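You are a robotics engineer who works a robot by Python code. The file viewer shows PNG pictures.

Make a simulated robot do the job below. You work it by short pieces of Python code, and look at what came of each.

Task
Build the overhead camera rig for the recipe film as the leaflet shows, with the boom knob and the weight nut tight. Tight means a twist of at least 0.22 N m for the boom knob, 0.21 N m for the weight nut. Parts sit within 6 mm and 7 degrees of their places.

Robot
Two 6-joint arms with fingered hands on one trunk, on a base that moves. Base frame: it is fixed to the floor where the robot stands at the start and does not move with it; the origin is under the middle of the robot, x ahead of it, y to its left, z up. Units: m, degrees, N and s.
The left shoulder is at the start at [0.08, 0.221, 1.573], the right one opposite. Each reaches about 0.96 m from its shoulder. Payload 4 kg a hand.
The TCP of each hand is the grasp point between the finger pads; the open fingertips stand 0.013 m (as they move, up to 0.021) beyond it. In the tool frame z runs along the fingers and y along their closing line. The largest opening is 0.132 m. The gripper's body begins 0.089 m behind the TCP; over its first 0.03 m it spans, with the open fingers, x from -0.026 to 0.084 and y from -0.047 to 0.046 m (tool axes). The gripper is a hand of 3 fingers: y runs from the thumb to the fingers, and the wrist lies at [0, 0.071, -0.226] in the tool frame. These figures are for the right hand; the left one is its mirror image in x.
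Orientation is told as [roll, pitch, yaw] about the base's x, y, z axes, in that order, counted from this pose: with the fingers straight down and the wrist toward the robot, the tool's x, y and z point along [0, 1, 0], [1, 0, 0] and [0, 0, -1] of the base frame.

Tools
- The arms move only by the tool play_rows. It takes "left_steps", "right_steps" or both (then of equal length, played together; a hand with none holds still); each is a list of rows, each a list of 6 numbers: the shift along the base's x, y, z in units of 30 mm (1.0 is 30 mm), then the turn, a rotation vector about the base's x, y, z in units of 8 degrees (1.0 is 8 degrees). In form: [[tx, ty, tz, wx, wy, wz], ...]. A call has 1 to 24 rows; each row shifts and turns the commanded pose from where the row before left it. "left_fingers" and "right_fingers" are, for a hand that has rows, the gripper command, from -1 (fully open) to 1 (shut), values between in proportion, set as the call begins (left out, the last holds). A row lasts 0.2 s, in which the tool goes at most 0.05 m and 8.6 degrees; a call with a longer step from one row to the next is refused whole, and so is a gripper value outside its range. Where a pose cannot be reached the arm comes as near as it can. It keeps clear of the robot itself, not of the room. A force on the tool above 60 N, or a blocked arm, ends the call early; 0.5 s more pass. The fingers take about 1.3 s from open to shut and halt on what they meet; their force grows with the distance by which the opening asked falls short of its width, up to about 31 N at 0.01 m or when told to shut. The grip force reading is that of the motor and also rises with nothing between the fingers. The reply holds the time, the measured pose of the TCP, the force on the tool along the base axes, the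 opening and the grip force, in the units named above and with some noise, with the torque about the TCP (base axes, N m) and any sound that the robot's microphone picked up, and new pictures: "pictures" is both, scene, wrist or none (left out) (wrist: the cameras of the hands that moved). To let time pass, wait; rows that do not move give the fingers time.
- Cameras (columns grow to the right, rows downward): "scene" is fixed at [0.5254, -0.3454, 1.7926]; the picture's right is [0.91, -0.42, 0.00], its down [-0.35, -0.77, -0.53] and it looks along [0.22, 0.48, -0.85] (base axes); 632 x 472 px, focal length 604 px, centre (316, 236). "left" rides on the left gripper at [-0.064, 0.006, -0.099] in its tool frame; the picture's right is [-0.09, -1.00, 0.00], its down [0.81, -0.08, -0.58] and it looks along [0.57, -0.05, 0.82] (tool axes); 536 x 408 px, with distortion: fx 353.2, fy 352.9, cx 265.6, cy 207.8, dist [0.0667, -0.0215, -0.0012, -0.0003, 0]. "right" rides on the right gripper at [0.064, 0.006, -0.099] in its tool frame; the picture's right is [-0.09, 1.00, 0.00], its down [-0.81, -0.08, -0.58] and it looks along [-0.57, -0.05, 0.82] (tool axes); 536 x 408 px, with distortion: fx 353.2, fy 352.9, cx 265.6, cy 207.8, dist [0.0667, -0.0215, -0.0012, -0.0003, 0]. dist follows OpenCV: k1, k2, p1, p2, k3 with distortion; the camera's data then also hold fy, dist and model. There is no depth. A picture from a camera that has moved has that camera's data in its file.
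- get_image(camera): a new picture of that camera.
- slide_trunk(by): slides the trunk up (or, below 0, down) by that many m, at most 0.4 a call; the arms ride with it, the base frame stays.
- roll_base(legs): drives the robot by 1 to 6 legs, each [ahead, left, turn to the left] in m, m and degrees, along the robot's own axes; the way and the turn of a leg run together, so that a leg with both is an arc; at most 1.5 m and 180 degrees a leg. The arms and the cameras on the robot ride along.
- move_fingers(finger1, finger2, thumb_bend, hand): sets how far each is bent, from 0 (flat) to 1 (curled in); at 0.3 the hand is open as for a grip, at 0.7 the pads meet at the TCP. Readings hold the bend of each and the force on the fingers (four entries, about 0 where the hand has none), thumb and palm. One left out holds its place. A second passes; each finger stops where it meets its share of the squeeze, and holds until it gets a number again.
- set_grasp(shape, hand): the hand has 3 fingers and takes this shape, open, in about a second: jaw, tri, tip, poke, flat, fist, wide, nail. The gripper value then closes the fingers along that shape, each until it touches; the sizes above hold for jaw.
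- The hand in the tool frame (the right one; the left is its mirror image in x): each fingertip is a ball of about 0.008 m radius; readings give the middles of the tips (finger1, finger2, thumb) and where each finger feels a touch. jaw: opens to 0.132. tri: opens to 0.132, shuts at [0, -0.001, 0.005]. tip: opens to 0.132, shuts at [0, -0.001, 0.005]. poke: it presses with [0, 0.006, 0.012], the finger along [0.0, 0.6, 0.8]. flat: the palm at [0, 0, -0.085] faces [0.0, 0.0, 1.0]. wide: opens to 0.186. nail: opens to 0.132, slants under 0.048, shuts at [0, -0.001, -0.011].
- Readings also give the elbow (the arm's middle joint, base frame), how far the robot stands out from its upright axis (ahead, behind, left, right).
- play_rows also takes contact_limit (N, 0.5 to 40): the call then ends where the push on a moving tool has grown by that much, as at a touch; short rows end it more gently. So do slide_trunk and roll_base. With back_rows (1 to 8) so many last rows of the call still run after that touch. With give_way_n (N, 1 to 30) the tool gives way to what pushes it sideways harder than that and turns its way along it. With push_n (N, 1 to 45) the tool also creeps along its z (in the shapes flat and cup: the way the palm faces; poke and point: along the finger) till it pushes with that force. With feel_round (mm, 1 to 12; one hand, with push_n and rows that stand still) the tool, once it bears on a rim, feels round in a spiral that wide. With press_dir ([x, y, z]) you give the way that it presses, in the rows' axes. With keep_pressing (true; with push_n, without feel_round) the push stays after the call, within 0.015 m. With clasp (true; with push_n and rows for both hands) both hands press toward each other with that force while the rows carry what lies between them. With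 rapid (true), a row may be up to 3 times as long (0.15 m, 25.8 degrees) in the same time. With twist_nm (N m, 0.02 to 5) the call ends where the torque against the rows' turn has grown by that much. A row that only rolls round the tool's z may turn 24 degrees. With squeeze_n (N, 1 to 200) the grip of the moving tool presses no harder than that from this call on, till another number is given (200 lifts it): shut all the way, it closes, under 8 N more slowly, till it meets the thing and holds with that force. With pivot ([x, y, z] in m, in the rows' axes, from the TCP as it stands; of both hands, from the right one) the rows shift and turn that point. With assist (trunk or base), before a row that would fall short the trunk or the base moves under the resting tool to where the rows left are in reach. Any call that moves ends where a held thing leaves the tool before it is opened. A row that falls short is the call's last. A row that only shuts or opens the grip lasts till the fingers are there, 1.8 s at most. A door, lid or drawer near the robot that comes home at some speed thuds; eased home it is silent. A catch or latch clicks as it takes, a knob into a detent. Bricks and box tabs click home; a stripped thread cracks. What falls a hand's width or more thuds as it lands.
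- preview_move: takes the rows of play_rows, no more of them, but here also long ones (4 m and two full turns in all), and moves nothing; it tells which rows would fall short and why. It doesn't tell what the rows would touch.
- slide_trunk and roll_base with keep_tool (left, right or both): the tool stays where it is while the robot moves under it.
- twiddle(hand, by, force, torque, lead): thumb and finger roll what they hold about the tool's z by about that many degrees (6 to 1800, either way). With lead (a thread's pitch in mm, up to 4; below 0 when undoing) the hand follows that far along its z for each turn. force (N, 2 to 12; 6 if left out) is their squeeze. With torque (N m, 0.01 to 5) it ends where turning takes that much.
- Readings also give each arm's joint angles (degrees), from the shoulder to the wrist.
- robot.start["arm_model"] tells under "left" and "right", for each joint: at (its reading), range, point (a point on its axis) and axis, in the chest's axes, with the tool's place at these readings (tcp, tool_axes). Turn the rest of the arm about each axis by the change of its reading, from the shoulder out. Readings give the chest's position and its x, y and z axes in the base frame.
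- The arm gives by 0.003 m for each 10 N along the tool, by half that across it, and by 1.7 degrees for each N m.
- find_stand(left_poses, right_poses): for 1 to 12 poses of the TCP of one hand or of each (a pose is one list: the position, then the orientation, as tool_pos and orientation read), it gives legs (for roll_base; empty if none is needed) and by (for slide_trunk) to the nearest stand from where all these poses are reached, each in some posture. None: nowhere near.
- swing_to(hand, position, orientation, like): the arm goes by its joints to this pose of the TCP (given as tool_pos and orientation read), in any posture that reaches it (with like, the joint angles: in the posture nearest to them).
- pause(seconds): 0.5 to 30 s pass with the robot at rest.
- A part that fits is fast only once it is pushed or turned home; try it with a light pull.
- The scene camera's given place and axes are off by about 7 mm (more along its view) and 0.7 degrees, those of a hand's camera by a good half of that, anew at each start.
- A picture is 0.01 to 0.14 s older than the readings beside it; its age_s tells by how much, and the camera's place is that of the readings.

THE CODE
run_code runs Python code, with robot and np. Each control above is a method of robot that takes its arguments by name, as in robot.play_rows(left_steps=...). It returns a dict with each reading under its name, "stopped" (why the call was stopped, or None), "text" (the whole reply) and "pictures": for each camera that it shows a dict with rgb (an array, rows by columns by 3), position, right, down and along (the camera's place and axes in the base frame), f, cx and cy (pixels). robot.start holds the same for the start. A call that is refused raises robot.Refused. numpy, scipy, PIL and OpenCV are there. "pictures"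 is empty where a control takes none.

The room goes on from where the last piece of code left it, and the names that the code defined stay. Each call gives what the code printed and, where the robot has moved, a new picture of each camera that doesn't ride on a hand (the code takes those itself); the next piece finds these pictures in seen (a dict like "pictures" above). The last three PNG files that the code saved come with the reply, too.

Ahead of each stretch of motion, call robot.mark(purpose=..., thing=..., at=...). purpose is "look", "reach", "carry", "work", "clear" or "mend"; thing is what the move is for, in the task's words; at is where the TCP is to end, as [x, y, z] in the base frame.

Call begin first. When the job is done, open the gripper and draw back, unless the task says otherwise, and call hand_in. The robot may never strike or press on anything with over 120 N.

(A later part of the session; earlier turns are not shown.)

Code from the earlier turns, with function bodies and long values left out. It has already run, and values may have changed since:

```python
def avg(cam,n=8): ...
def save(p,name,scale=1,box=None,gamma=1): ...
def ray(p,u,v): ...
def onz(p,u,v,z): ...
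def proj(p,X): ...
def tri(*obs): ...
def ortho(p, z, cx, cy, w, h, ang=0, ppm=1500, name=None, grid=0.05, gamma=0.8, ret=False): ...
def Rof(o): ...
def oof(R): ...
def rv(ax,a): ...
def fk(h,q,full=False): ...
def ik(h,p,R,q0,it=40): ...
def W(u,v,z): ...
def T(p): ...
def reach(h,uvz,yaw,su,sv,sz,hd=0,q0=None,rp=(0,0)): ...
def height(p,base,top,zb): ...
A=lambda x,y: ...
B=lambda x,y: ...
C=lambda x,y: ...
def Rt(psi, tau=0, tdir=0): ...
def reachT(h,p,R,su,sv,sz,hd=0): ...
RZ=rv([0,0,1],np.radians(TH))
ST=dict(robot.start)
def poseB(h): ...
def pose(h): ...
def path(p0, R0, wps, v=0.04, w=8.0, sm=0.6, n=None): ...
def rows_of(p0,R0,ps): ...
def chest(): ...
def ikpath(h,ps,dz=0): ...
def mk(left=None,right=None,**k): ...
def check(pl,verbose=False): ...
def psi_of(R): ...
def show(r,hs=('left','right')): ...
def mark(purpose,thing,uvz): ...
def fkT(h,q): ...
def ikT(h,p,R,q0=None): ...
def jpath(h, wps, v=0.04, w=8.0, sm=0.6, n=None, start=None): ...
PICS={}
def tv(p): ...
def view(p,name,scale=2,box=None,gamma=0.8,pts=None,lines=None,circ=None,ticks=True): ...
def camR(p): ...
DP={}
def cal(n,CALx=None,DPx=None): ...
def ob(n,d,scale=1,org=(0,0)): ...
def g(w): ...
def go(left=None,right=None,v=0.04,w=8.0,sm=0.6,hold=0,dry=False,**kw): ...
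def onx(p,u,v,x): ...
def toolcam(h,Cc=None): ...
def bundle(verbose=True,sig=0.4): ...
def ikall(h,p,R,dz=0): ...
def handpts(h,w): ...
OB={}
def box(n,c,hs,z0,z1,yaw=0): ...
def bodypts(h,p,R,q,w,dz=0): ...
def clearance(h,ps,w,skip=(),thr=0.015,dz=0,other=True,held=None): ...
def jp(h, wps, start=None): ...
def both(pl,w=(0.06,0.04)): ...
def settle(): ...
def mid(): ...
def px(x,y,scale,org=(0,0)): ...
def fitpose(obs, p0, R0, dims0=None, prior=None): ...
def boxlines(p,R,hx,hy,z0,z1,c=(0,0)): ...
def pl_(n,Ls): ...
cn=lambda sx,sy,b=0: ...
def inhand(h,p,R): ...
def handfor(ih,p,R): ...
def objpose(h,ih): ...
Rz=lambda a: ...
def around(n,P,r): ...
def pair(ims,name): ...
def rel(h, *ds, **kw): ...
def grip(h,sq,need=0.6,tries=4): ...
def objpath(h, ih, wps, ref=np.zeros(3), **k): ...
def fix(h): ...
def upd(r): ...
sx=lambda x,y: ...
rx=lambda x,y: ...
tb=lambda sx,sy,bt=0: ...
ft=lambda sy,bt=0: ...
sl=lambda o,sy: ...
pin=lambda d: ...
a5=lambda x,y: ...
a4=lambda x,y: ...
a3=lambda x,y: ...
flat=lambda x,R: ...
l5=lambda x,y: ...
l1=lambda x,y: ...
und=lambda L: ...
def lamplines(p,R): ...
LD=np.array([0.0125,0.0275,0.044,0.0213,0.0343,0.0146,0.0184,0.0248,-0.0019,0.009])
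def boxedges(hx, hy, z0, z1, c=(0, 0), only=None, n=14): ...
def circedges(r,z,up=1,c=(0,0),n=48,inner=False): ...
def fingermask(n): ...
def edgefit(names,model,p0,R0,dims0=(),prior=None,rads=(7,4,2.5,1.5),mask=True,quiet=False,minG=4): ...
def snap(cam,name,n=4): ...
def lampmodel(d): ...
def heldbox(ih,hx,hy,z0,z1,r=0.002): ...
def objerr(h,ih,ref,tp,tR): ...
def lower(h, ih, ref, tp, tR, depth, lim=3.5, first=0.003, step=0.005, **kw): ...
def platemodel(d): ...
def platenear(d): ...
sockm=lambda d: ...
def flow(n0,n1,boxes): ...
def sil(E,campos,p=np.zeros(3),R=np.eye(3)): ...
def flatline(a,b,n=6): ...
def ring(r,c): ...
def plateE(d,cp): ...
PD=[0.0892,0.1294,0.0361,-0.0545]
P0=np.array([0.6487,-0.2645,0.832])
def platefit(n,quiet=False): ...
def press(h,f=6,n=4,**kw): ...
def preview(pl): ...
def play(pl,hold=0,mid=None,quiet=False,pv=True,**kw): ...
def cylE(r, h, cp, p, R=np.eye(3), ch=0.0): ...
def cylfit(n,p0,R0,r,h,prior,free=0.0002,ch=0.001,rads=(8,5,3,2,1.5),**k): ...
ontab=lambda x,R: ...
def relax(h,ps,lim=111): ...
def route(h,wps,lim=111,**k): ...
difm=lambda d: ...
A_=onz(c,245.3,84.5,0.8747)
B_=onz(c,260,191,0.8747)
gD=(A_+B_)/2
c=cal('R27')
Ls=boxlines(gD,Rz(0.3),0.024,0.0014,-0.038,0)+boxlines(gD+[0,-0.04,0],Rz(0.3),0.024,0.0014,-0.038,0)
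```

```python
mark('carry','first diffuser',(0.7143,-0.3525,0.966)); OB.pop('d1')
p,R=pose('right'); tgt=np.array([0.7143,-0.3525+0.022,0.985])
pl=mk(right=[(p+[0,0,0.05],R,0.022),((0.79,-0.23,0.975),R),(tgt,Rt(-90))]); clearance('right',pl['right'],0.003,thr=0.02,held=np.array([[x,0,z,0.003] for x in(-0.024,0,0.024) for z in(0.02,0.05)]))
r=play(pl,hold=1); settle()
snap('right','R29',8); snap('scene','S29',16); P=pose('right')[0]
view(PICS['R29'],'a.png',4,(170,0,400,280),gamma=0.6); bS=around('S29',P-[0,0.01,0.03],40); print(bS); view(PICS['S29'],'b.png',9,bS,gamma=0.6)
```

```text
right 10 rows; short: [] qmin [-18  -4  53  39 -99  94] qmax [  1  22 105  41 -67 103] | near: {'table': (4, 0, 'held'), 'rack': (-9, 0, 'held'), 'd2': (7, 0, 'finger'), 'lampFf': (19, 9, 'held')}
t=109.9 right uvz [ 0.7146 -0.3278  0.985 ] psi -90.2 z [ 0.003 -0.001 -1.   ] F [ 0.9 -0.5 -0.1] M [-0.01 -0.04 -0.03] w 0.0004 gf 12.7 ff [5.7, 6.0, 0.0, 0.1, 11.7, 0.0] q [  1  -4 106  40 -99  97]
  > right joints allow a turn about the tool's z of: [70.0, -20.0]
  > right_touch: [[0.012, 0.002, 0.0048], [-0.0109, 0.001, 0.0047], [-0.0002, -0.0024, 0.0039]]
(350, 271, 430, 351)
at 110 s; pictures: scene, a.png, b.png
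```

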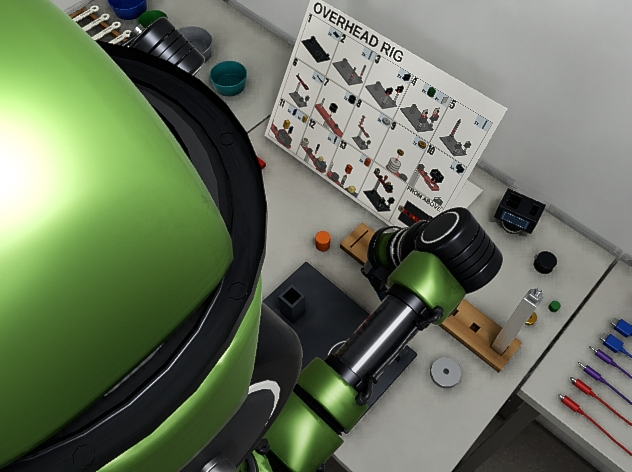

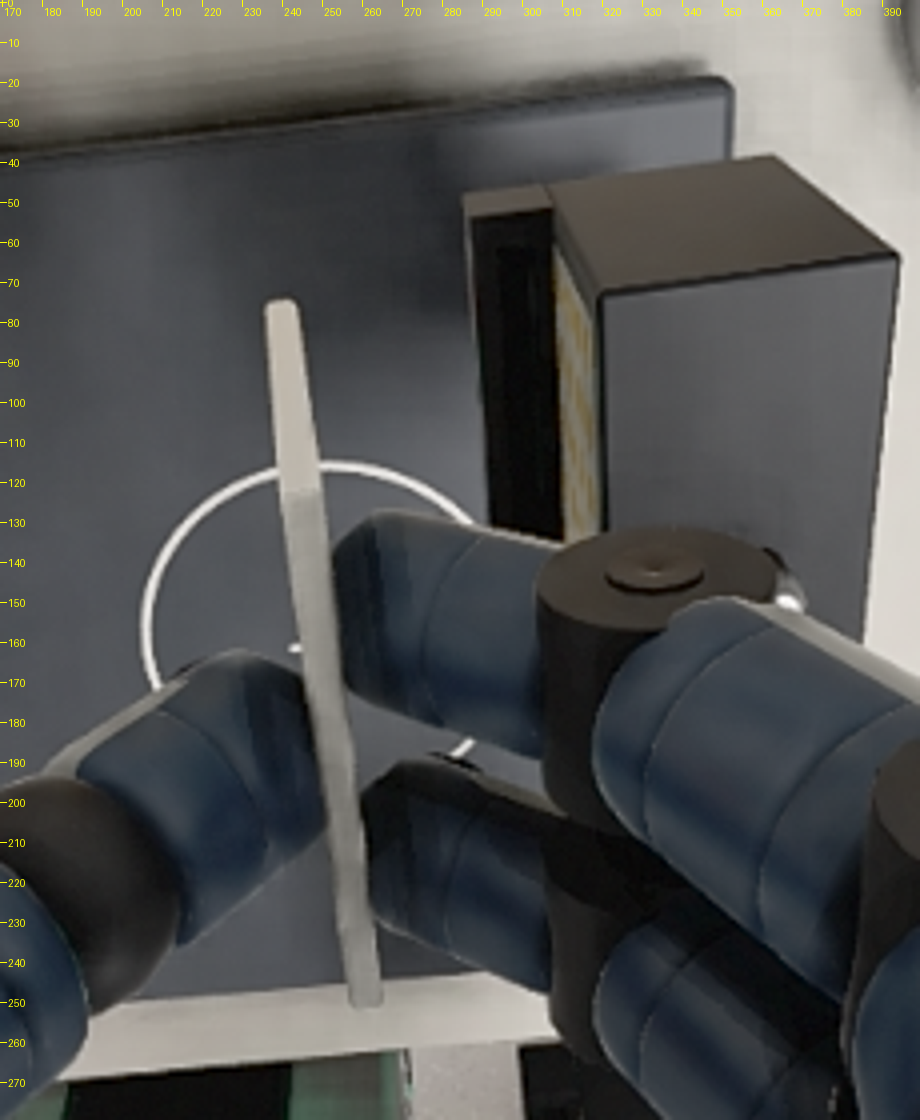

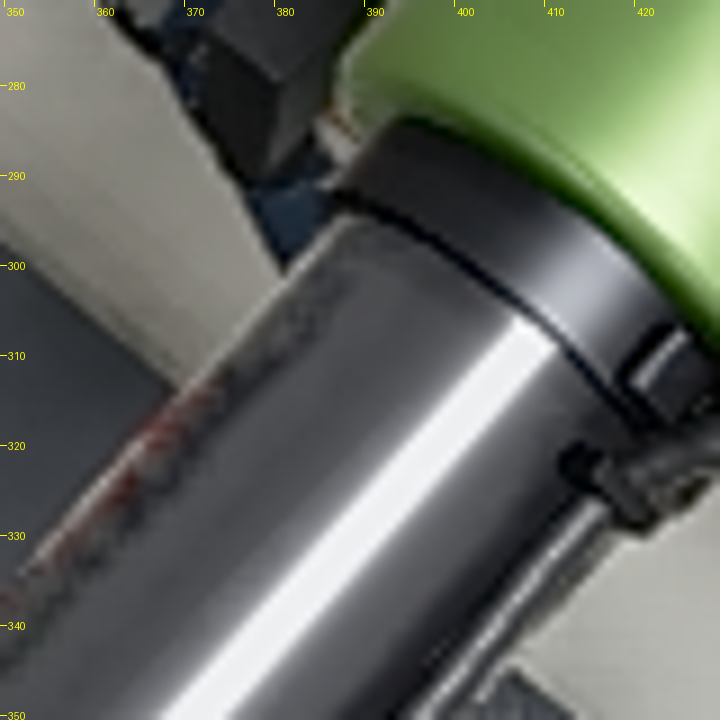

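```python
def diffit(n,bf,tf,tn,H0=0.052,Hs=0.0015,zs=(-0.0015,0.0015)):
    t,S=PICS[n]['tcp']
    obs=[(n,lambda d:(0.02425,0,-d[0]),bf),(n,(0.02425,0,0),tf),(n,(-0.02425,0,0),tn)]
    R0=S@Rt(-90).T
    p,R,d=fitpose(obs,t+[0,0,0.002],R0,[H0],prior=lambda x,R:[(x[6]-H0)/Hs,((R[:,2])@S[:,0])/0.017,((S.T@(x[:3]-t))[2]-zs[0])/zs[1],((S.T@(x[:3]-t))[1]+0.0005)/0.001])
    print('in hand',S.T@(p-t)); return p,R,d[0]
o=(170,0); dp,dR,DH=diffit('R29',px(281,298,4,o),px(301,491,4,o),px(368,1006,4,o))
def lampmodel2(d):
    b,a,H,f,hf,s0,s1,sa=LD[:8]; return lampmodel(d)+[boxedges((f-b)/2,a,-H,-hf,((f+b)/2,0),only=('top',))[0]]
lf=edgefit('R29',lampmodel2,np.array([0.7143,-0.369,0.9545]),Rz(90.6),rads=(12,7,4,2.5,1.5))
def slotlines(p,R): return boxlines(p,R,0.0019,0.0248,-0.0343,-0.0343,(0.0165,0))[:1]
view(PICS['R29'],'a.png',5,(220,20,400,190),gamma=0.4,lines=pl_('R29',lamplines(*lf[:2])+slotlines(*lf[:2])+boxlines(dp,dR,0.02425,0.0014,-DH,0)))
```

```text
pos [ 0.7142 -0.3288  0.986 ] rotvec deg [ 4.1 -0.  -0.5] dims [0.0519] sd mm [0.3 0.1 0.5] deg [0.3 0.4 0.3] res 1.3
in hand [-0.0003  0.0008 -0.0011]
['R29'] pos [ 0.7146 -0.3663  0.9588] moved [0.3 2.7 4.3] yaw 91.6 tilt [-0.5 -0.1] dims [] n [73] rms 0.37 sd [0.2 0.2 0.6] [0.3 0.1 0.4]
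at 110 s; pictures: a.png
```

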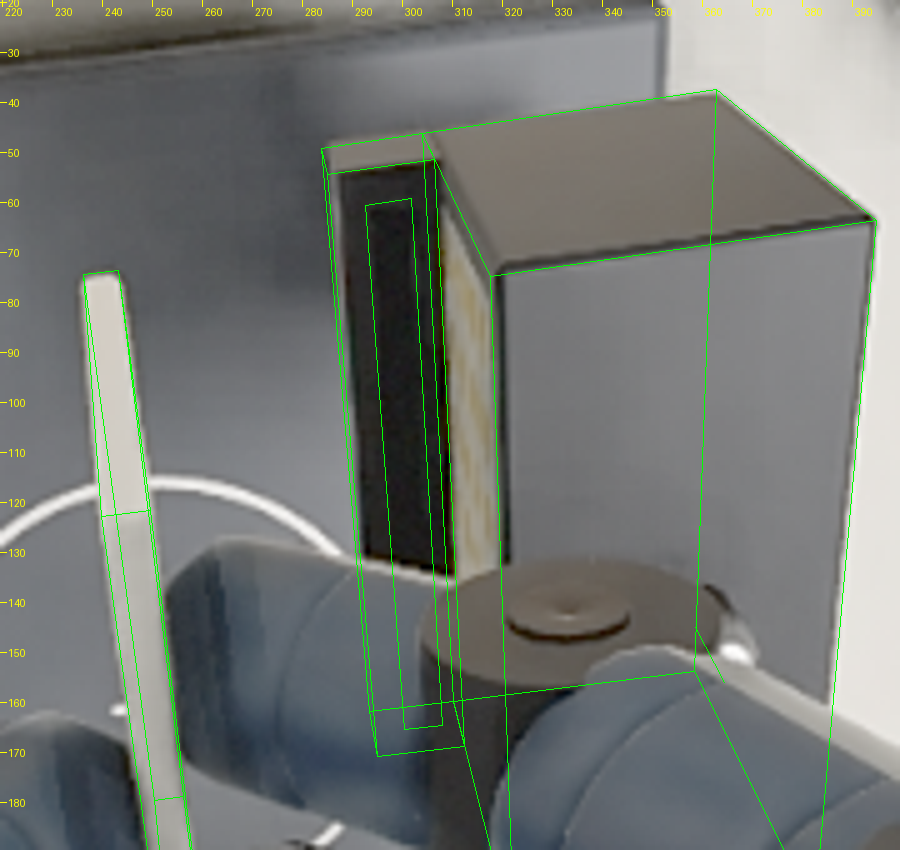

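```python
d29=platefit('R29')
lf=edgefit('R29',lampmodel2,lf[0],lf[1],prior=lambda x,R:[(x[2]-0.9545-d29[2])/0.0006],rads=(3,2,1.5))
IHD=inhand('right',dp,dR); db=np.array([0,0,-DH])
slot=lf[0]+lf[1]@[0.0165,0,-0.0343]; Rs=lf[1]@Rz(-90); print(slot)
r=play(objpath('right',IHD,[(slot+[0,0,0.007],Rs)],db,v=0.015,sm=0.5),hold=1,quiet=True); settle(); objerr('right',IHD,db,slot,Rs)
snap('right','R30',24)
def stretch(n,box,scale,lo=0,hi=60,**k):
    p=dict(PICS[n]); p['rgb']=np.clip((p['rgb']-lo)/(hi-lo),0,1)*255; return view(p,None,scale,box,gamma=0.7,**k)
pair([view(PICS['R30'],None,8,(220,40,310,145),gamma=0.5),stretch('R30',(220,40,310,145),8,0,45)],'a.png')
```

```text
['R29'] pos [ 0.6496 -0.2644  0.8324] moved [0.9 0.1 0.4] yaw 0.1 tilt [0. 0.] dims [] n [134] rms 0.29 sd [0.1 0.2 0.2] [0. 0. 0.]
['R29'] pos [ 0.7137 -0.3673  0.9554] moved [-0.8 -1.  -3.4] yaw 91.0 tilt [-0.9 -0.8] dims [] n [68] rms 0.34 sd [0.1 0.2 0.5] [0.3 0.1 0.3]
[ 0.714  -0.3503  0.9213]
obj err mm [ 1.2 -4.2 10.8] deg [0.3 0.4 0.2]
at 112 s; pictures: scene, a.png
```

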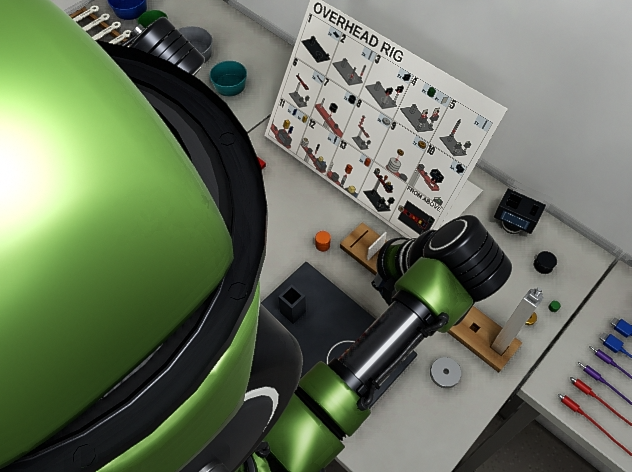

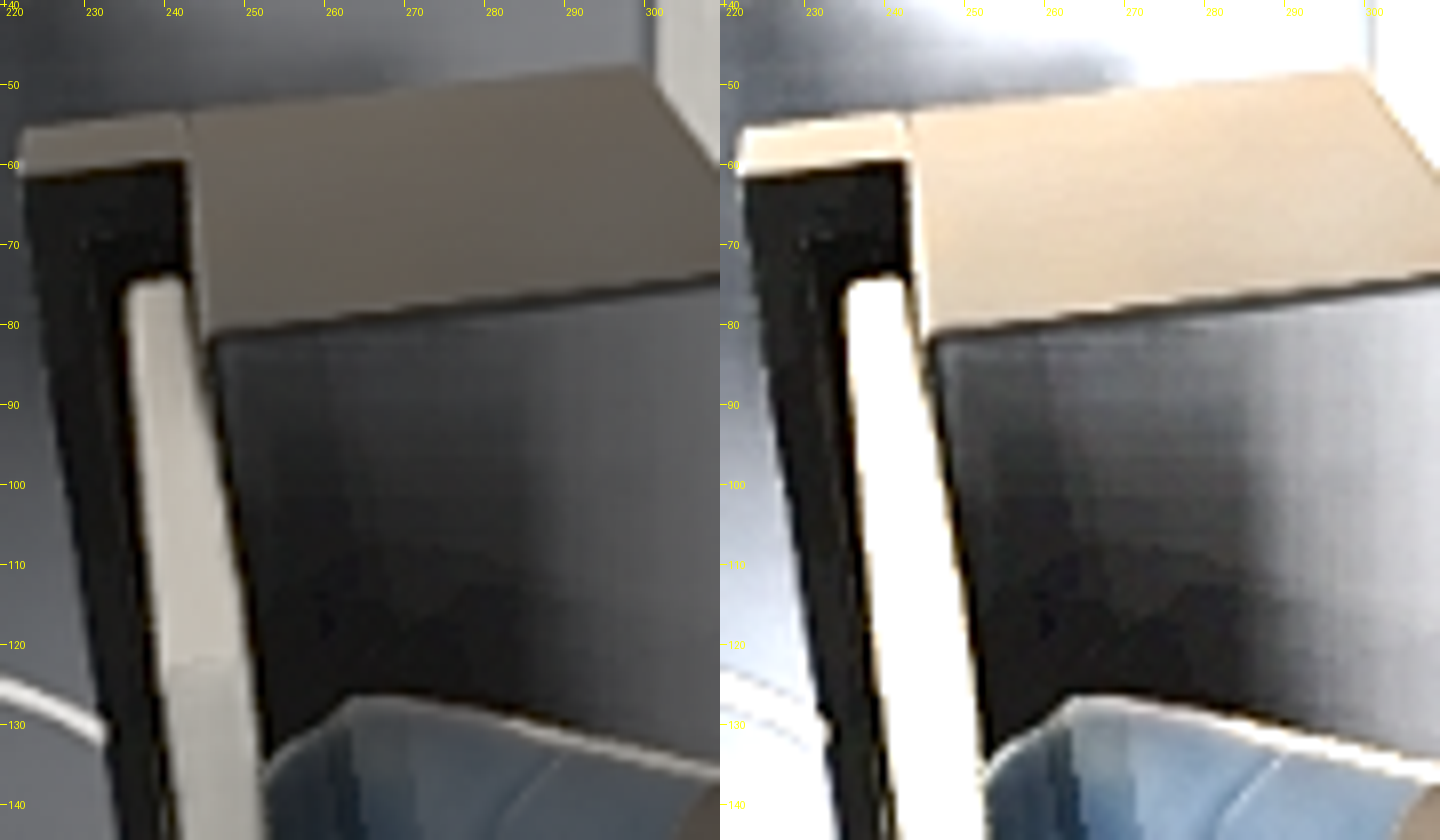

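```python
def platefit(n,quiet=False,rads=(8,5,3,1.5,1.2)):
    cp=cal(n)['position']
    p,R,_=edgefit(n,lambda d:plateE(PD,cp),P0,Rz(0.1),prior=lambda x,R:[R[0,2]/0.0003,R[1,2]/0.0003,(x[2]-0.832)/0.0015,x[5]/0.001]+list((x[:2]-P0[:2])/0.003),rads=rads,minG=10,quiet=quiet)
    return p-P0
def shift(n,d):
    # the picture's camera (and the hand) really stood at reading - d
    h=PICS[n]['cam']; DP[n]=DP.get(n,np.zeros(6))+np.r_[-camR(tv(PICS[n])).T@d,0,0,0]
    t,S=PICS[n]['tcp']; PICS[n]['tcp']=(t-d,S); ST[h+'_tool_pos']=RZ@(t-d)
LF=(lf[0]-d29,lf[1])
d30=platefit('R30'); shift('R30',d30)
lf=edgefit('R30',lampmodel2,*LF,prior=lambda x,R:[(x[2]-0.955)/0.001,x[3]/0.005,x[4]/0.005],rads=(5,3,2,1.5))
slot=lf[0]+lf[1]@[0.0165,0,-0.0343]; Rs=lf[1]@Rz(-90)
e,a=objerr('right',IHD,db,slot,Rs); dp,dR=objpose('right',IHD)
Ls=pl_('R30',lamplines(*lf[:2])+slotlines(*lf[:2])+boxlines(dp,dR,0.02425,0.0014,-DH,0))
pair([stretch('R30',(210,35,340,145),6,0,70,lines=Ls),stretch('R30',(218,52,250,90),16,8,30)],'a.png')
```

```text
['R30'] pos [ 0.649  -0.2647  0.8332] moved [ 0.3 -0.2  1.2] yaw 0.1 tilt [-0. -0.] dims [] n [119] rms 0.30 sd [0.1 0.1 0.2] [0. 0. 0.]
['R30'] pos [ 0.7151 -0.3689  0.9568] moved [ 2.2 -1.5  1.8] yaw 91.2 tilt [-0.8 -0.7] dims [] n [76] rms 0.26 sd [0.1 0.1 0.4] [0.1 0.1 0.2]
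obj err mm [-0.4 -2.3  8.3] deg [ 0.4  0.3 -0. ]
at 112 s; pictures: a.png
```

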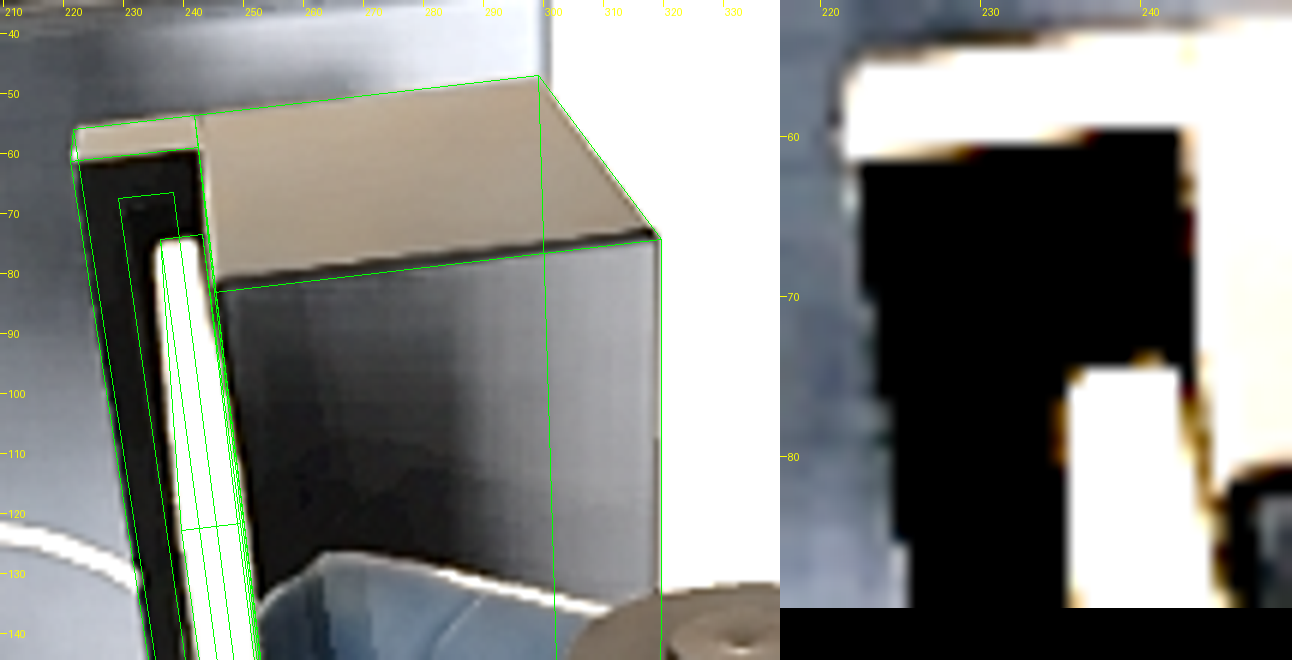

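```python
I=PICS['R30']['rgb'].mean(2); print(np.arange(220,246)); print(I[63:66,220:246].mean(0).round(1)); print(I[69:73,220:246].mean(0).round(1)); print(I[58:76,232:237].mean(1).round(1))
I=PICS['R29']['rgb'].mean(2); print(np.arange(284,311)); print(I[70:80,284:311].mean(0).round(1)); print(pl_('R29',slotlines(LF[0]+d29,LF[1])))
pair([stretch('R30',(218,52,250,90),14,0,9),stretch('R29',(282,45,314,83),14,0,12)],'a.png')
```

```text
[220 221 222 223 224 225 226 227 228 229 230 231 232 233 234 235 236 237 238 239 240 241 242 243 244 245]
[15.5 15.5 19.1  2.8  3.   2.5  2.5  2.5  2.5  2.5  2.6  2.7  2.7  2.8  2.7  2.7  2.2  1.7  1.8  1.9  1.8  1.7  0.2 11.3 49.8 38.2]
[14.2 14.2 14.8 10.4  2.4  2.8  2.7  2.6  2.7  2.3  3.1  1.3  1.5  1.6  1.   1.   1.   0.9  1.   1.4  1.2  1.   0.1  3.9 47.5 42. ]
[39.4 41.7 27.4  1.5  2.3  2.8  2.5  2.5  1.8  2.2  2.2  2.3  0.8  0.9  0.9  0.8  0.6  3.1]
[284 285 286 287 288 289 290 291 292 293 294 295 296 297 298 299 300 301 302 303 304 305 306 307 308 309 310]
[13.7 13.3 11.9 28.1 25.5  2.5  2.6  2.9  2.9  2.7  2.6  1.1  0.9  1.   1.   1.   1.   0.8  2.7  2.9  1.5  2.   1.8  1.   4.4 41.8 57.8]
[array([[300.4593, 163.1813],
       [307.9246, 162.294 ],
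       [302.9464,  58.5604],
       [293.9727,  59.7855],
       [300.4593, 163.1813]])]
at 112 s; pictures: a.png
```

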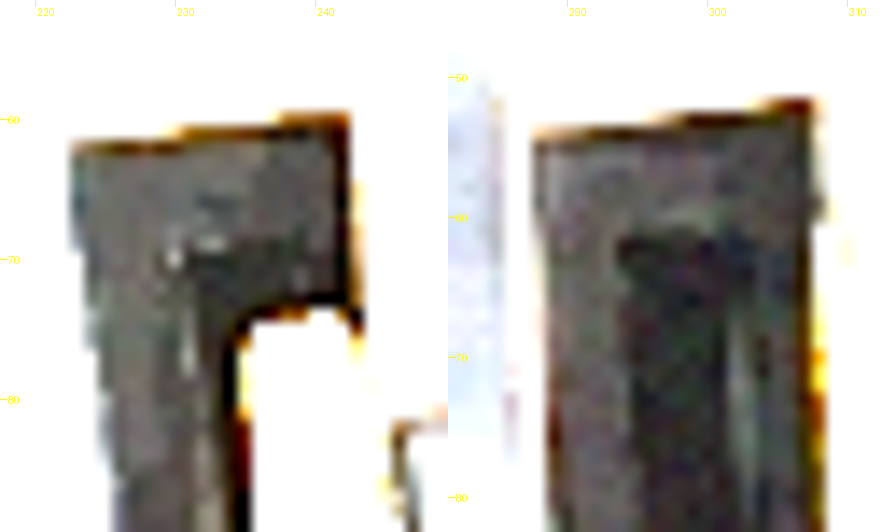

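```python
r=rel('right',(-0.0004,0.0016,-0.002),(0,0,-0.0025),(0,0,0)); settle()
def slotcheck(n,L0):
    snap('right',n,24); d=platefit(n); shift(n,d)
    lf=edgefit(n,lampmodel2,*L0,prior=lambda x,R:[(x[2]-0.9555)/0.001,x[3]/0.005,x[4]/0.005],rads=(5,3,2,1.5))
    slot=lf[0]+lf[1]@[0.0160,0,-0.0343]; Rs=lf[1]@Rz(-90); e,a=objerr('right',IHD,db,slot,Rs); dp,dR=objpose('right',IHD)
    q=proj(cal(n),slot+[0.024,0,0])[0]; bx=(int(q[0])-16,int(q[1])-18,int(q[0])+16,int(q[1])+20)
    pair([stretch(n,(205,35,340,145),5,0,70,lines=pl_(n,lamplines(*lf[:2])+boxlines(dp,dR,0.02425,0.0014,-DH,0))),stretch(n,bx,14,0,10),stretch(n,bx,14,0,200)],'a.png'); return lf,e
lf,e=slotcheck('R31',lf[:2])
```

```text
t=112.9 right uvz [ 0.7127 -0.3534  0.9771] psi -88.6 z [ 0.011 -0.057 -0.998] F [-0.4 -0.9  0.5] M [-0.02 -0.   -0.02] w 0.0001 gf 12.4 ff [5.6, 5.8, 0.0, 0.0, 11.5, 0.0] q [   3   -5  105   38 -100   93]
  > right joints allow a turn about the tool's z of: [70.0, -20.0]
  > right_touch: [[0.0122, 0.0012, 0.0043], [-0.0103, 0.0006, 0.0046], [-0.0006, -0.0018, 0.0034]]
['R31'] pos [ 0.6473 -0.2654  0.8314] moved [-1.4 -0.9 -0.6] yaw 0.1 tilt [-0.  0.] dims [] n [117] rms 0.32 sd [0.1 0.1 0.3] [0. 0. 0.]
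['R31'] pos [ 0.7154 -0.3682  0.9562] moved [ 0.3  0.7 -0.6] yaw 91.5 tilt [-0.1 -0.3] dims [] n [77] rms 0.27 sd [0.1 0.1 0.4] [0.2 0.1 0.2]
obj err mm [-0.7 -0.5  4.9] deg [ 0.7 -0.3 -0.3]
at 113 s; pictures: scene, a.png
```

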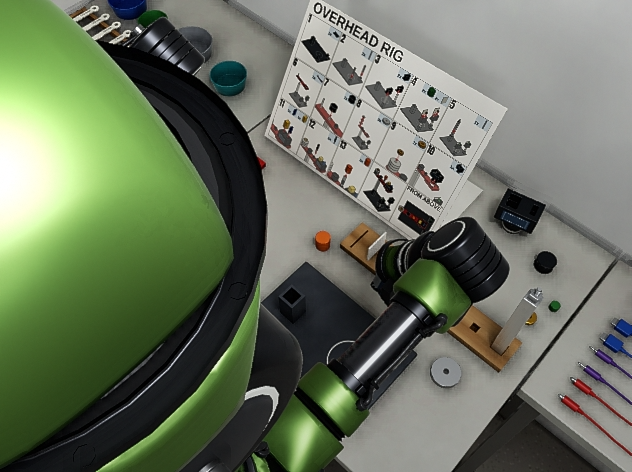

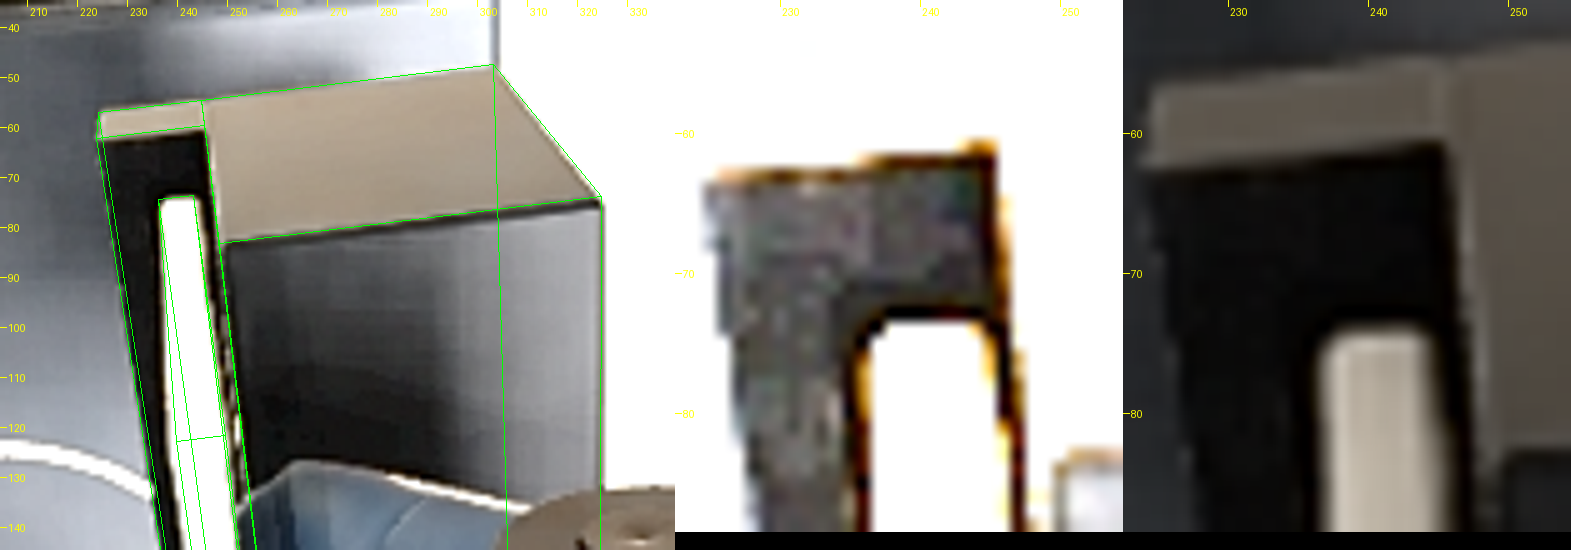

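```python
r=rel('right',(0.0001,0.0007,-0.001),*[(0,0,-0.002)]*7,contact_limit=2.5); settle()
lf,e=slotcheck('R32',lf[:2])
```

```text
STOPPED: stopped in row 8 (right hand): the force on the tool changed by as much as was asked; the commanded pose now lies on the row's line, as far along as the tool got
t=115.5 right uvz [ 0.7137 -0.3518  0.9695] psi -88.7 z [ 0.01  -0.055 -0.998] F [-0.8 -0.7  0.4] M [-0.04  0.01  0.  ] w 0.0001 gf 11.8 ff [6.3, 6.8, 0.0, 0.0, 12.0, 0.0] q [  2  -5 104  37 -99  92]
  > right joints allow a turn about the tool's z of: [70.0, -20.0]
  > stopped in row 8 (right hand): the force on the tool changed by as much as was asked; the commanded pose now lies on the row's line, as far along as the tool got
  > right_touch: [[0.0111, 0.0009, 0.0052], [-0.0125, 0.0022, 0.0045], [-0.0004, -0.0021, 0.0044]]
['R32'] pos [ 0.6481 -0.2648  0.8329] moved [-0.6 -0.3  0.9] yaw 0.1 tilt [-0.  0.] dims [] n [112] rms 0.33 sd [0.1 0.1 0.2] [0.  0.  0.1]
['R32'] pos [ 0.7154 -0.3685  0.9562] moved [ 0.1 -0.3  0. ] yaw 91.5 tilt [-0.3  0.2] dims [] n [72] rms 0.29 sd [0.1 0.1 0.4] [0.2 0.1 0.3]
obj err mm [-1.2  1.3 -4. ] deg [ 1.3 -0.1 -0.4]
at 116 s; pictures: scene, a.png
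```

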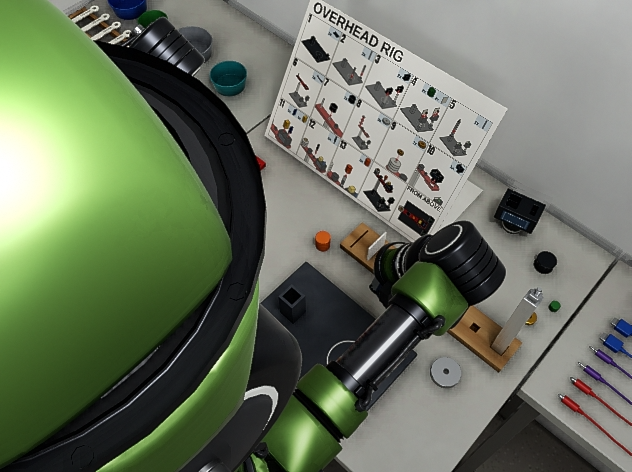

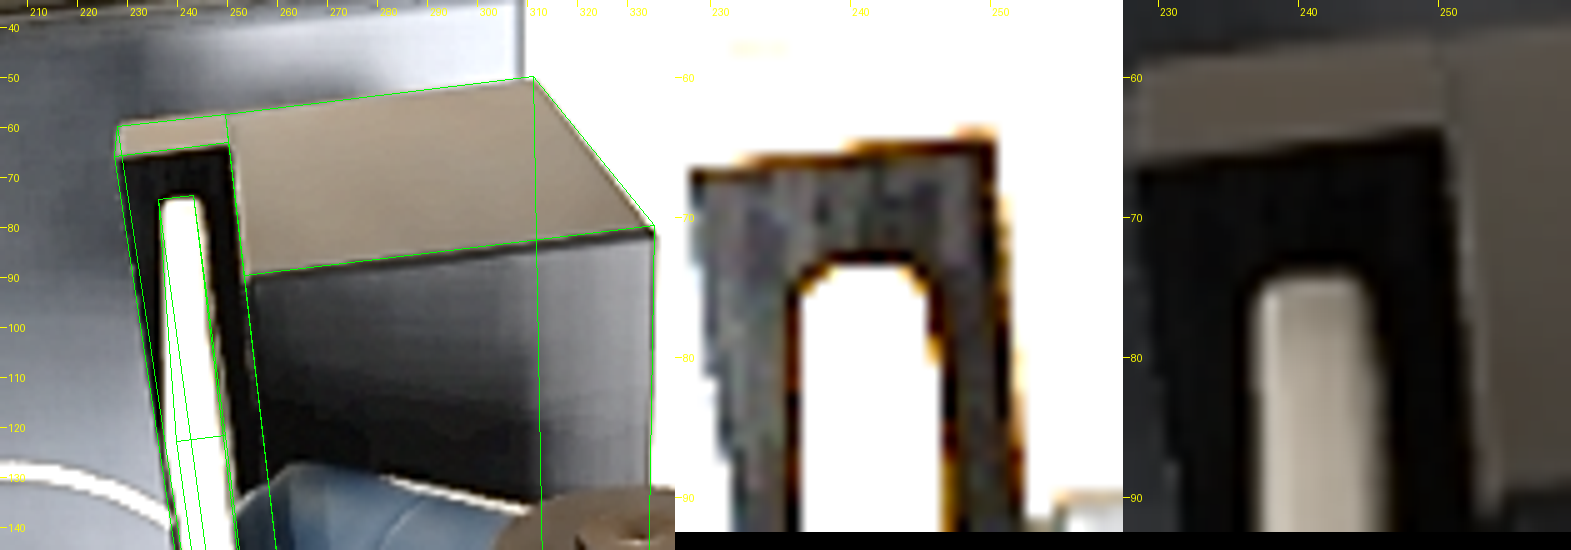

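```python
mark('clear','first diffuser',pose('right')[0]+[0,0,0.03])
r=upd(robot.play_rows(right_steps=[[0]*6],right_fingers=g(0.015))); show(r,['right'])
p,R=pose('right'); r=go(right=[(p+[0,0,0.028],R)],v=0.015,sm=0.5,hold=1,quiet=True); settle()
n='R33'; snap('right',n,12); d=platefit(n); shift(n,d)
lf=edgefit(n,lampmodel2,*lf[:2],prior=lambda x,R:[(x[2]-0.9555)/0.001,x[3]/0.01,x[4]/0.01],rads=(5,3,2,1.5)); LF=lf[:2]
view(PICS[n],'a.png',4,(190,20,370,260),gamma=0.55,lines=pl_(n,boxlines(lf[0],lf[1],0.0014,0.024,-0.042,0.010,(0.016,0))[1:2]))
```

```text
t=117.2 right uvz [ 0.7133 -0.3518  0.9695] psi -88.7 z [ 0.011 -0.055 -0.998] F [-0.1  1.2  0.7] M [ 0.02 -0.01 -0.02] w 0.0153 gf 0.0 ff [0.0, 0.1, 0.0, 0.0, 0.0, 0.0] q [  3  -5 104  37 -99  92]
  > right joints allow a turn about the tool's z of: [70.0, -20.0]
['R33'] pos [ 0.6493 -0.2633  0.8322] moved [0.6 1.2 0.2] yaw 0.1 tilt [-0. -0.] dims [] n [156] rms 0.32 sd [0.1 0.1 0.2] [0.  0.  0.1]
['R33'] pos [ 0.7154 -0.368   0.9568] moved [-0.   0.4  0.5] yaw 90.5 tilt [0.  0.1] dims [] n [91] rms 0.30 sd [0.1 0.1 0.4] [0.2 0.1 0.2]
at 119 s; pictures: scene, a.png
```

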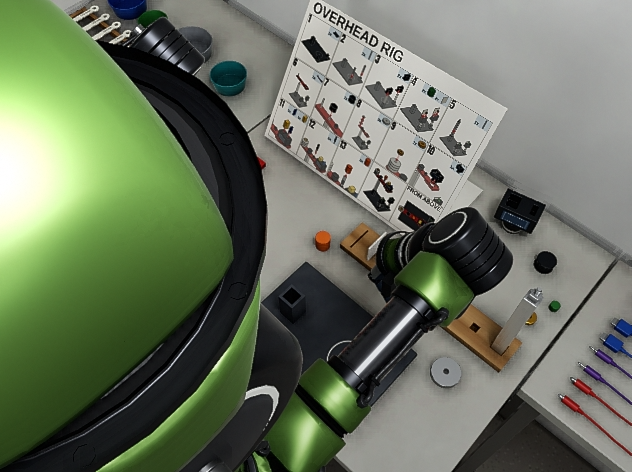

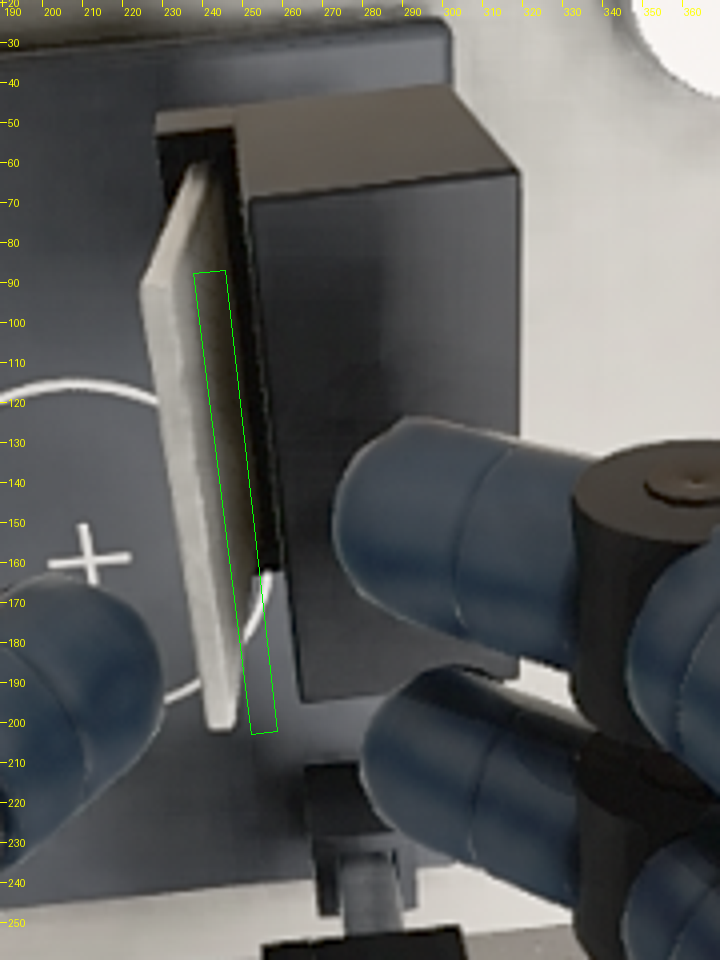

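```python
def diflean(n,lf,tf,tn,bf):
    obs=[(n,lambda d:(d[0],0,0),tf),(n,lambda d:(-d[0],0,0),tn),(n,lambda d:(d[0],0,-0.0443),bf)]
    s0=lf[0]+lf[1]@[0.016,0,0.010]
    p,R,d=fitpose(obs,s0,lf[1]@Rz(-90),[0.0237],prior=lambda x,R:[(x[6]-0.0237)/0.0004,R[0,2]/0.01,(lf[1].T@(x[:3]-s0))[1]/0.0005])
    print('top rel lamp',(lf[1].T@(p-lf[0])*1000).round(1),'lean out deg',np.degrees(R[1,2]).round(1))
o=(190,20); diflean('R33',lf,px(157,279,4,o),px(220,729,4,o),px(200,163,4,o))
```

```text
pos [ 0.7151 -0.3473  0.9656] rotvec deg [-5.2  0.1  0.5] dims [0.0236] sd mm [0.4 0.1 1. ] deg [0.4 0.3 0.3] res 0.3
top rel lamp [20.7  0.1  8.8] lean out deg 5.2
at 119 s; pictures: none, as the robot has not moved
```

```python
box('difF',(0.715,-0.350),(0.024,0.004),0.913,0.966)
hD=np.array([0.8367,-0.2153,0.895]); mark('reach','second diffuser',(0.8367,-0.2153,0.875))
pl=mk(right=[((0.77,-0.29,0.985),Rt(-90)),(hD+[0,0,0.03],Rt(-90)),(hD,Rt(-90),0.02)]); clearance('right',pl['right'],0.016,thr=0.02)
r=play(pl,hold=1); settle(); snap('right','R34',8); print(pose('right')[0]-hD)
Ls=boxlines(np.array([0.8367,-0.2155,0.8747]),Rz(0.3),0.0237,0.0014,-0.038,0)
view(PICS['R34'],'a.png',4,(190,40,330,250),lines=pl_('R34',Ls[1:2]),gamma=0.7)
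```

```text
right 8 rows; short: [] qmin [ -13   -2   60   38 -101   93] qmax [  1  20 105  41 -74 100] | near: {'d2': (12, 7, 'finger'), 'pinF': (19, 0, 'finger'), 'difF': (14, 0, 'finger')}
t=121.1 right uvz [ 0.8374 -0.2147  0.8953] psi -89.7 z [ 0.005 -0.005 -1.   ] F [0.1 0.4 0.5] M [ 0.01  0.02 -0.03] w 0.0157 gf 0.0 ff [0.1, 0.0, 0.0, 0.0, 0.0, 0.0] q [-13  19  62  40 -74  94]
  > right joints allow a turn about the tool's z of: [60.0, -80.0]
[0.0011 0.0004 0.0002]
at 122 s; pictures: scene, a.png
```

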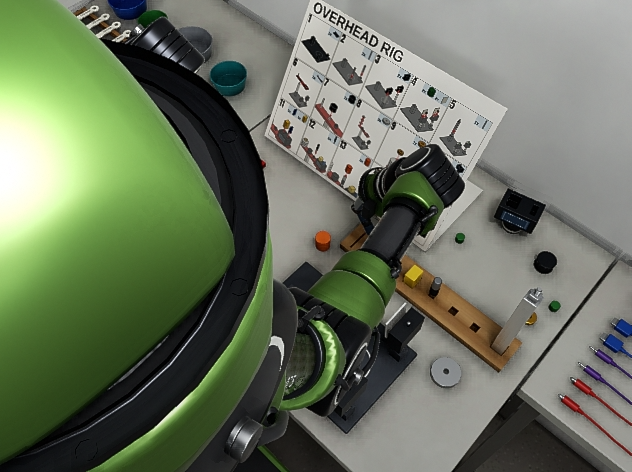

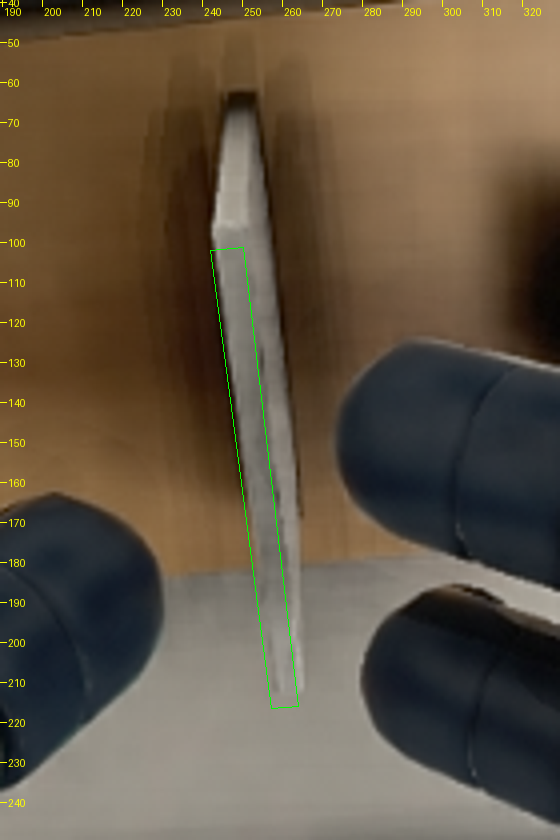

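```python
c=cal('R34'); A_=onz(c,246.7,96.3,0.8747);B_=onz(c,262,212.5,0.8747); gD=(A_+B_)/2; print(gD,np.linalg.norm(A_-B_))
r=go(right=[(gD+[0,0.0003,-0.0003],Rt(-90))],v=0.012,sm=0.5,hold=1,quiet=True); settle(); print(pose('right')[0]-gD)
dz=(pose('right')[0]-gD)[2]
if -0.0022<dz<0.001:
    ok=grip('right',12)
    if ok:
        mark('carry','second diffuser',(0.583,-0.353,0.968)); OB.pop('d2')
        p,R=pose('right'); tgt=np.array([0.584,-0.353+0.02,0.985])
        pl=mk(right=[(p+[0,0,0.05],R,0.022),((0.78,-0.245,0.975),R),((0.66,-0.30,0.985),R),(tgt,Rt(-90))]); clearance('right',pl['right'][2:],0.003,thr=0.02,held=np.array([[x,0,z,0.003] for x in(-0.024,0,0.024) for z in(0.02,0.05)]))
        r=play(pl,hold=1); settle(); snap('right','R35',16)
        view(PICS['R35'],'a.png',4,(170,0,400,280),gamma=0.6)
```

```text
[ 0.8385 -0.216   0.8747] 0.047244312071170386
[-0.0015  0.0008  0.0005]
t=124.3 right uvz [ 0.8369 -0.2152  0.8748] psi -90.2 z [ 0.     0.001 -1.   ] F [ 0.1 -0.7 -0.1] M [-0.01  0.   -0.02] w 0.0003 gf 12.6 ff [4.6, 3.9, 0.0, 0.1, 9.4, 0.0] q [-13  20  56  42 -71  91]
  > right joints allow a turn about the tool's z of: [60.0, -60.0]
  > right_touch: [[0.011, 0.0031, 0.0051], [-0.0119, 0.0028, 0.0052], [0.0002, 0.0002, 0.0044]]
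[[0.0125, 0.0084, 0.0045], [-0.0123, 0.0091, 0.0048], [0.0002, -0.0077, 0.0038]]
right 10 rows; short: [] qmin [-12 -24  68  39 -97  93] qmax [  2  17 122  40 -78 103] | near: {'lampNf': (18, 9, 'held')}
t=127.2 right uvz [ 0.5857 -0.3322  0.988 ] psi -90.2 z [ 0.001  0.004 -1.   ] F [-0.3  0.1 -0.1] M [0.03 0.01 0.02] w 0.0005 gf 12.1 ff [5.9, 5.3, 0.0, 0.0, 11.2, 0.1] q [  2 -24 122  41 -97  94]
  > right joints allow a turn about the tool's z of: [70.0, -20.0]
  > right_touch: [[0.0108, 0.0025, 0.0036], [-0.0122, 0.0029, 0.0042], [-0.0006, -0.0002, 0.0037]]
at 128 s; pictures: scene, a.png
```

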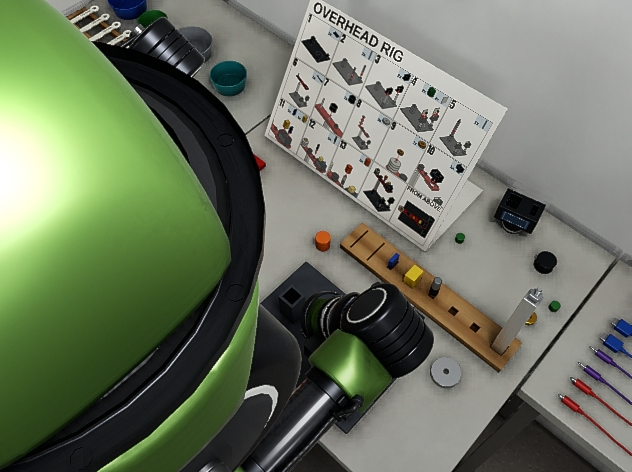

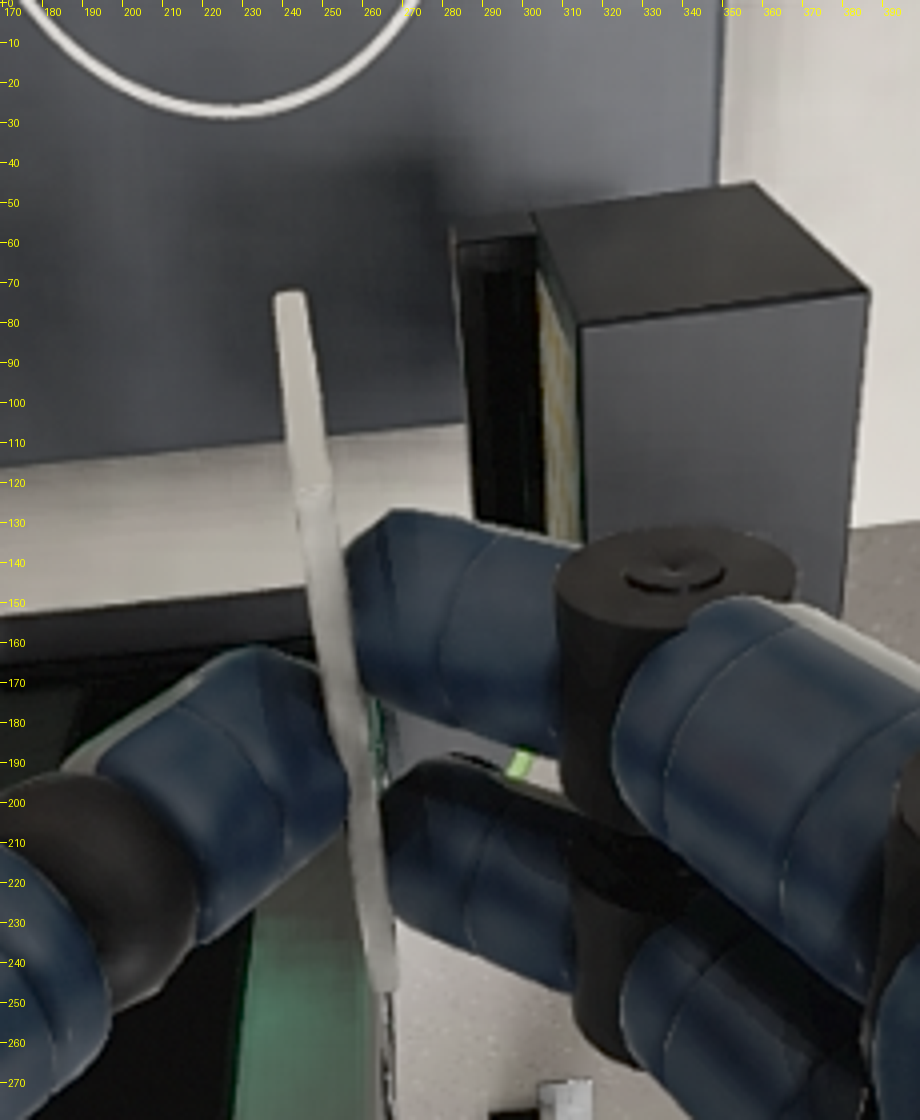

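```python
DWH=0.0237
def diffit(n,bf,tf,tn,H0=0.052,Hs=0.0007,zs=(-0.0003,0.0015)):
    t,S=PICS[n]['tcp']
    obs=[(n,lambda d:(DWH,0,-d[0]),bf),(n,(DWH,0,0),tf),(n,(-DWH,0,0),tn)]
    p,R,d=fitpose(obs,t+[0,0,0.002],S@Rt(-90).T,[H0],prior=lambda x,R:[(x[6]-H0)/Hs,((R[:,2])@S[:,0])/0.017,((S.T@(x[:3]-t))[2]-zs[0])/zs[1]])
    print('in hand',S.T@(p-t)); return p,R,d[0]
n='R35'; d=platefit(n); shift(n,d)
o=(170,0); dp,dR,DH=diffit(n,px(289,291,4,o),px(314,485,4,o),px(385,993,4,o))
lf=edgefit(n,lampmodel2,np.array([0.583,-0.3698,0.9555]),Rz(90.6),prior=lambda x,R:[(x[2]-0.956)/0.001,x[3]/0.02,x[4]/0.02],rads=(12,7,4,2.5,1.5))
IHD=inhand('right',dp,dR); db=np.array([0,0,-DH])
slot=lf[0]+lf[1]@[0.016,0,-0.0343]; Rs=lf[1]@Rz(-90); print(slot)
r=play(objpath('right',IHD,[(slot+[0,0.002,0.006],Rs)],db,v=0.015,sm=0.5),hold=1,quiet=True); settle()
lf,e=slotcheck('R36',lf[:2])
```

```text
['R35'] pos [ 0.6475 -0.2629  0.8312] moved [-1.2  1.6 -0.8] yaw 0.1 tilt [ 0. -0.] dims [] n [97] rms 0.16 sd [0.1 0.1 0.5] [0. 0. 0.]
pos [ 0.588  -0.3344  0.9897] rotvec deg [4.5 0.  0.4] dims [0.0521] sd mm [0.2 0.1 0.5] deg [0.3 0.3 0.3] res 0.7
in hand [ 0.0007  0.0022 -0.0013]
['R35'] pos [ 0.5838 -0.3691  0.9581] moved [0.8 0.7 2.6] yaw 91.2 tilt [-0.6 -0.4] dims [] n [72] rms 0.40 sd [0.2 0.2 0.6] [0.3 0.1 0.4]
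[ 0.5838 -0.3529  0.9239]
['R36'] pos [ 0.646  -0.2645  0.8323] moved [-2.7 -0.   0.3] yaw 0.1 tilt [ 0. -0.] dims [] n [85] rms 0.16 sd [0.1 0.1 0.4] [0. 0. 0.]
['R36'] pos [ 0.5835 -0.3693  0.9576] moved [-0.3 -0.1 -0.5] yaw 91.0 tilt [-0.6 -0.3] dims [] n [73] rms 0.25 sd [0.1 0.1 0.4] [0.2 0.1 0.2]
obj err mm [-1.5  0.9  4.4] deg [0.2 0.1 0.4]
at 129 s; pictures: scene, a.png
```

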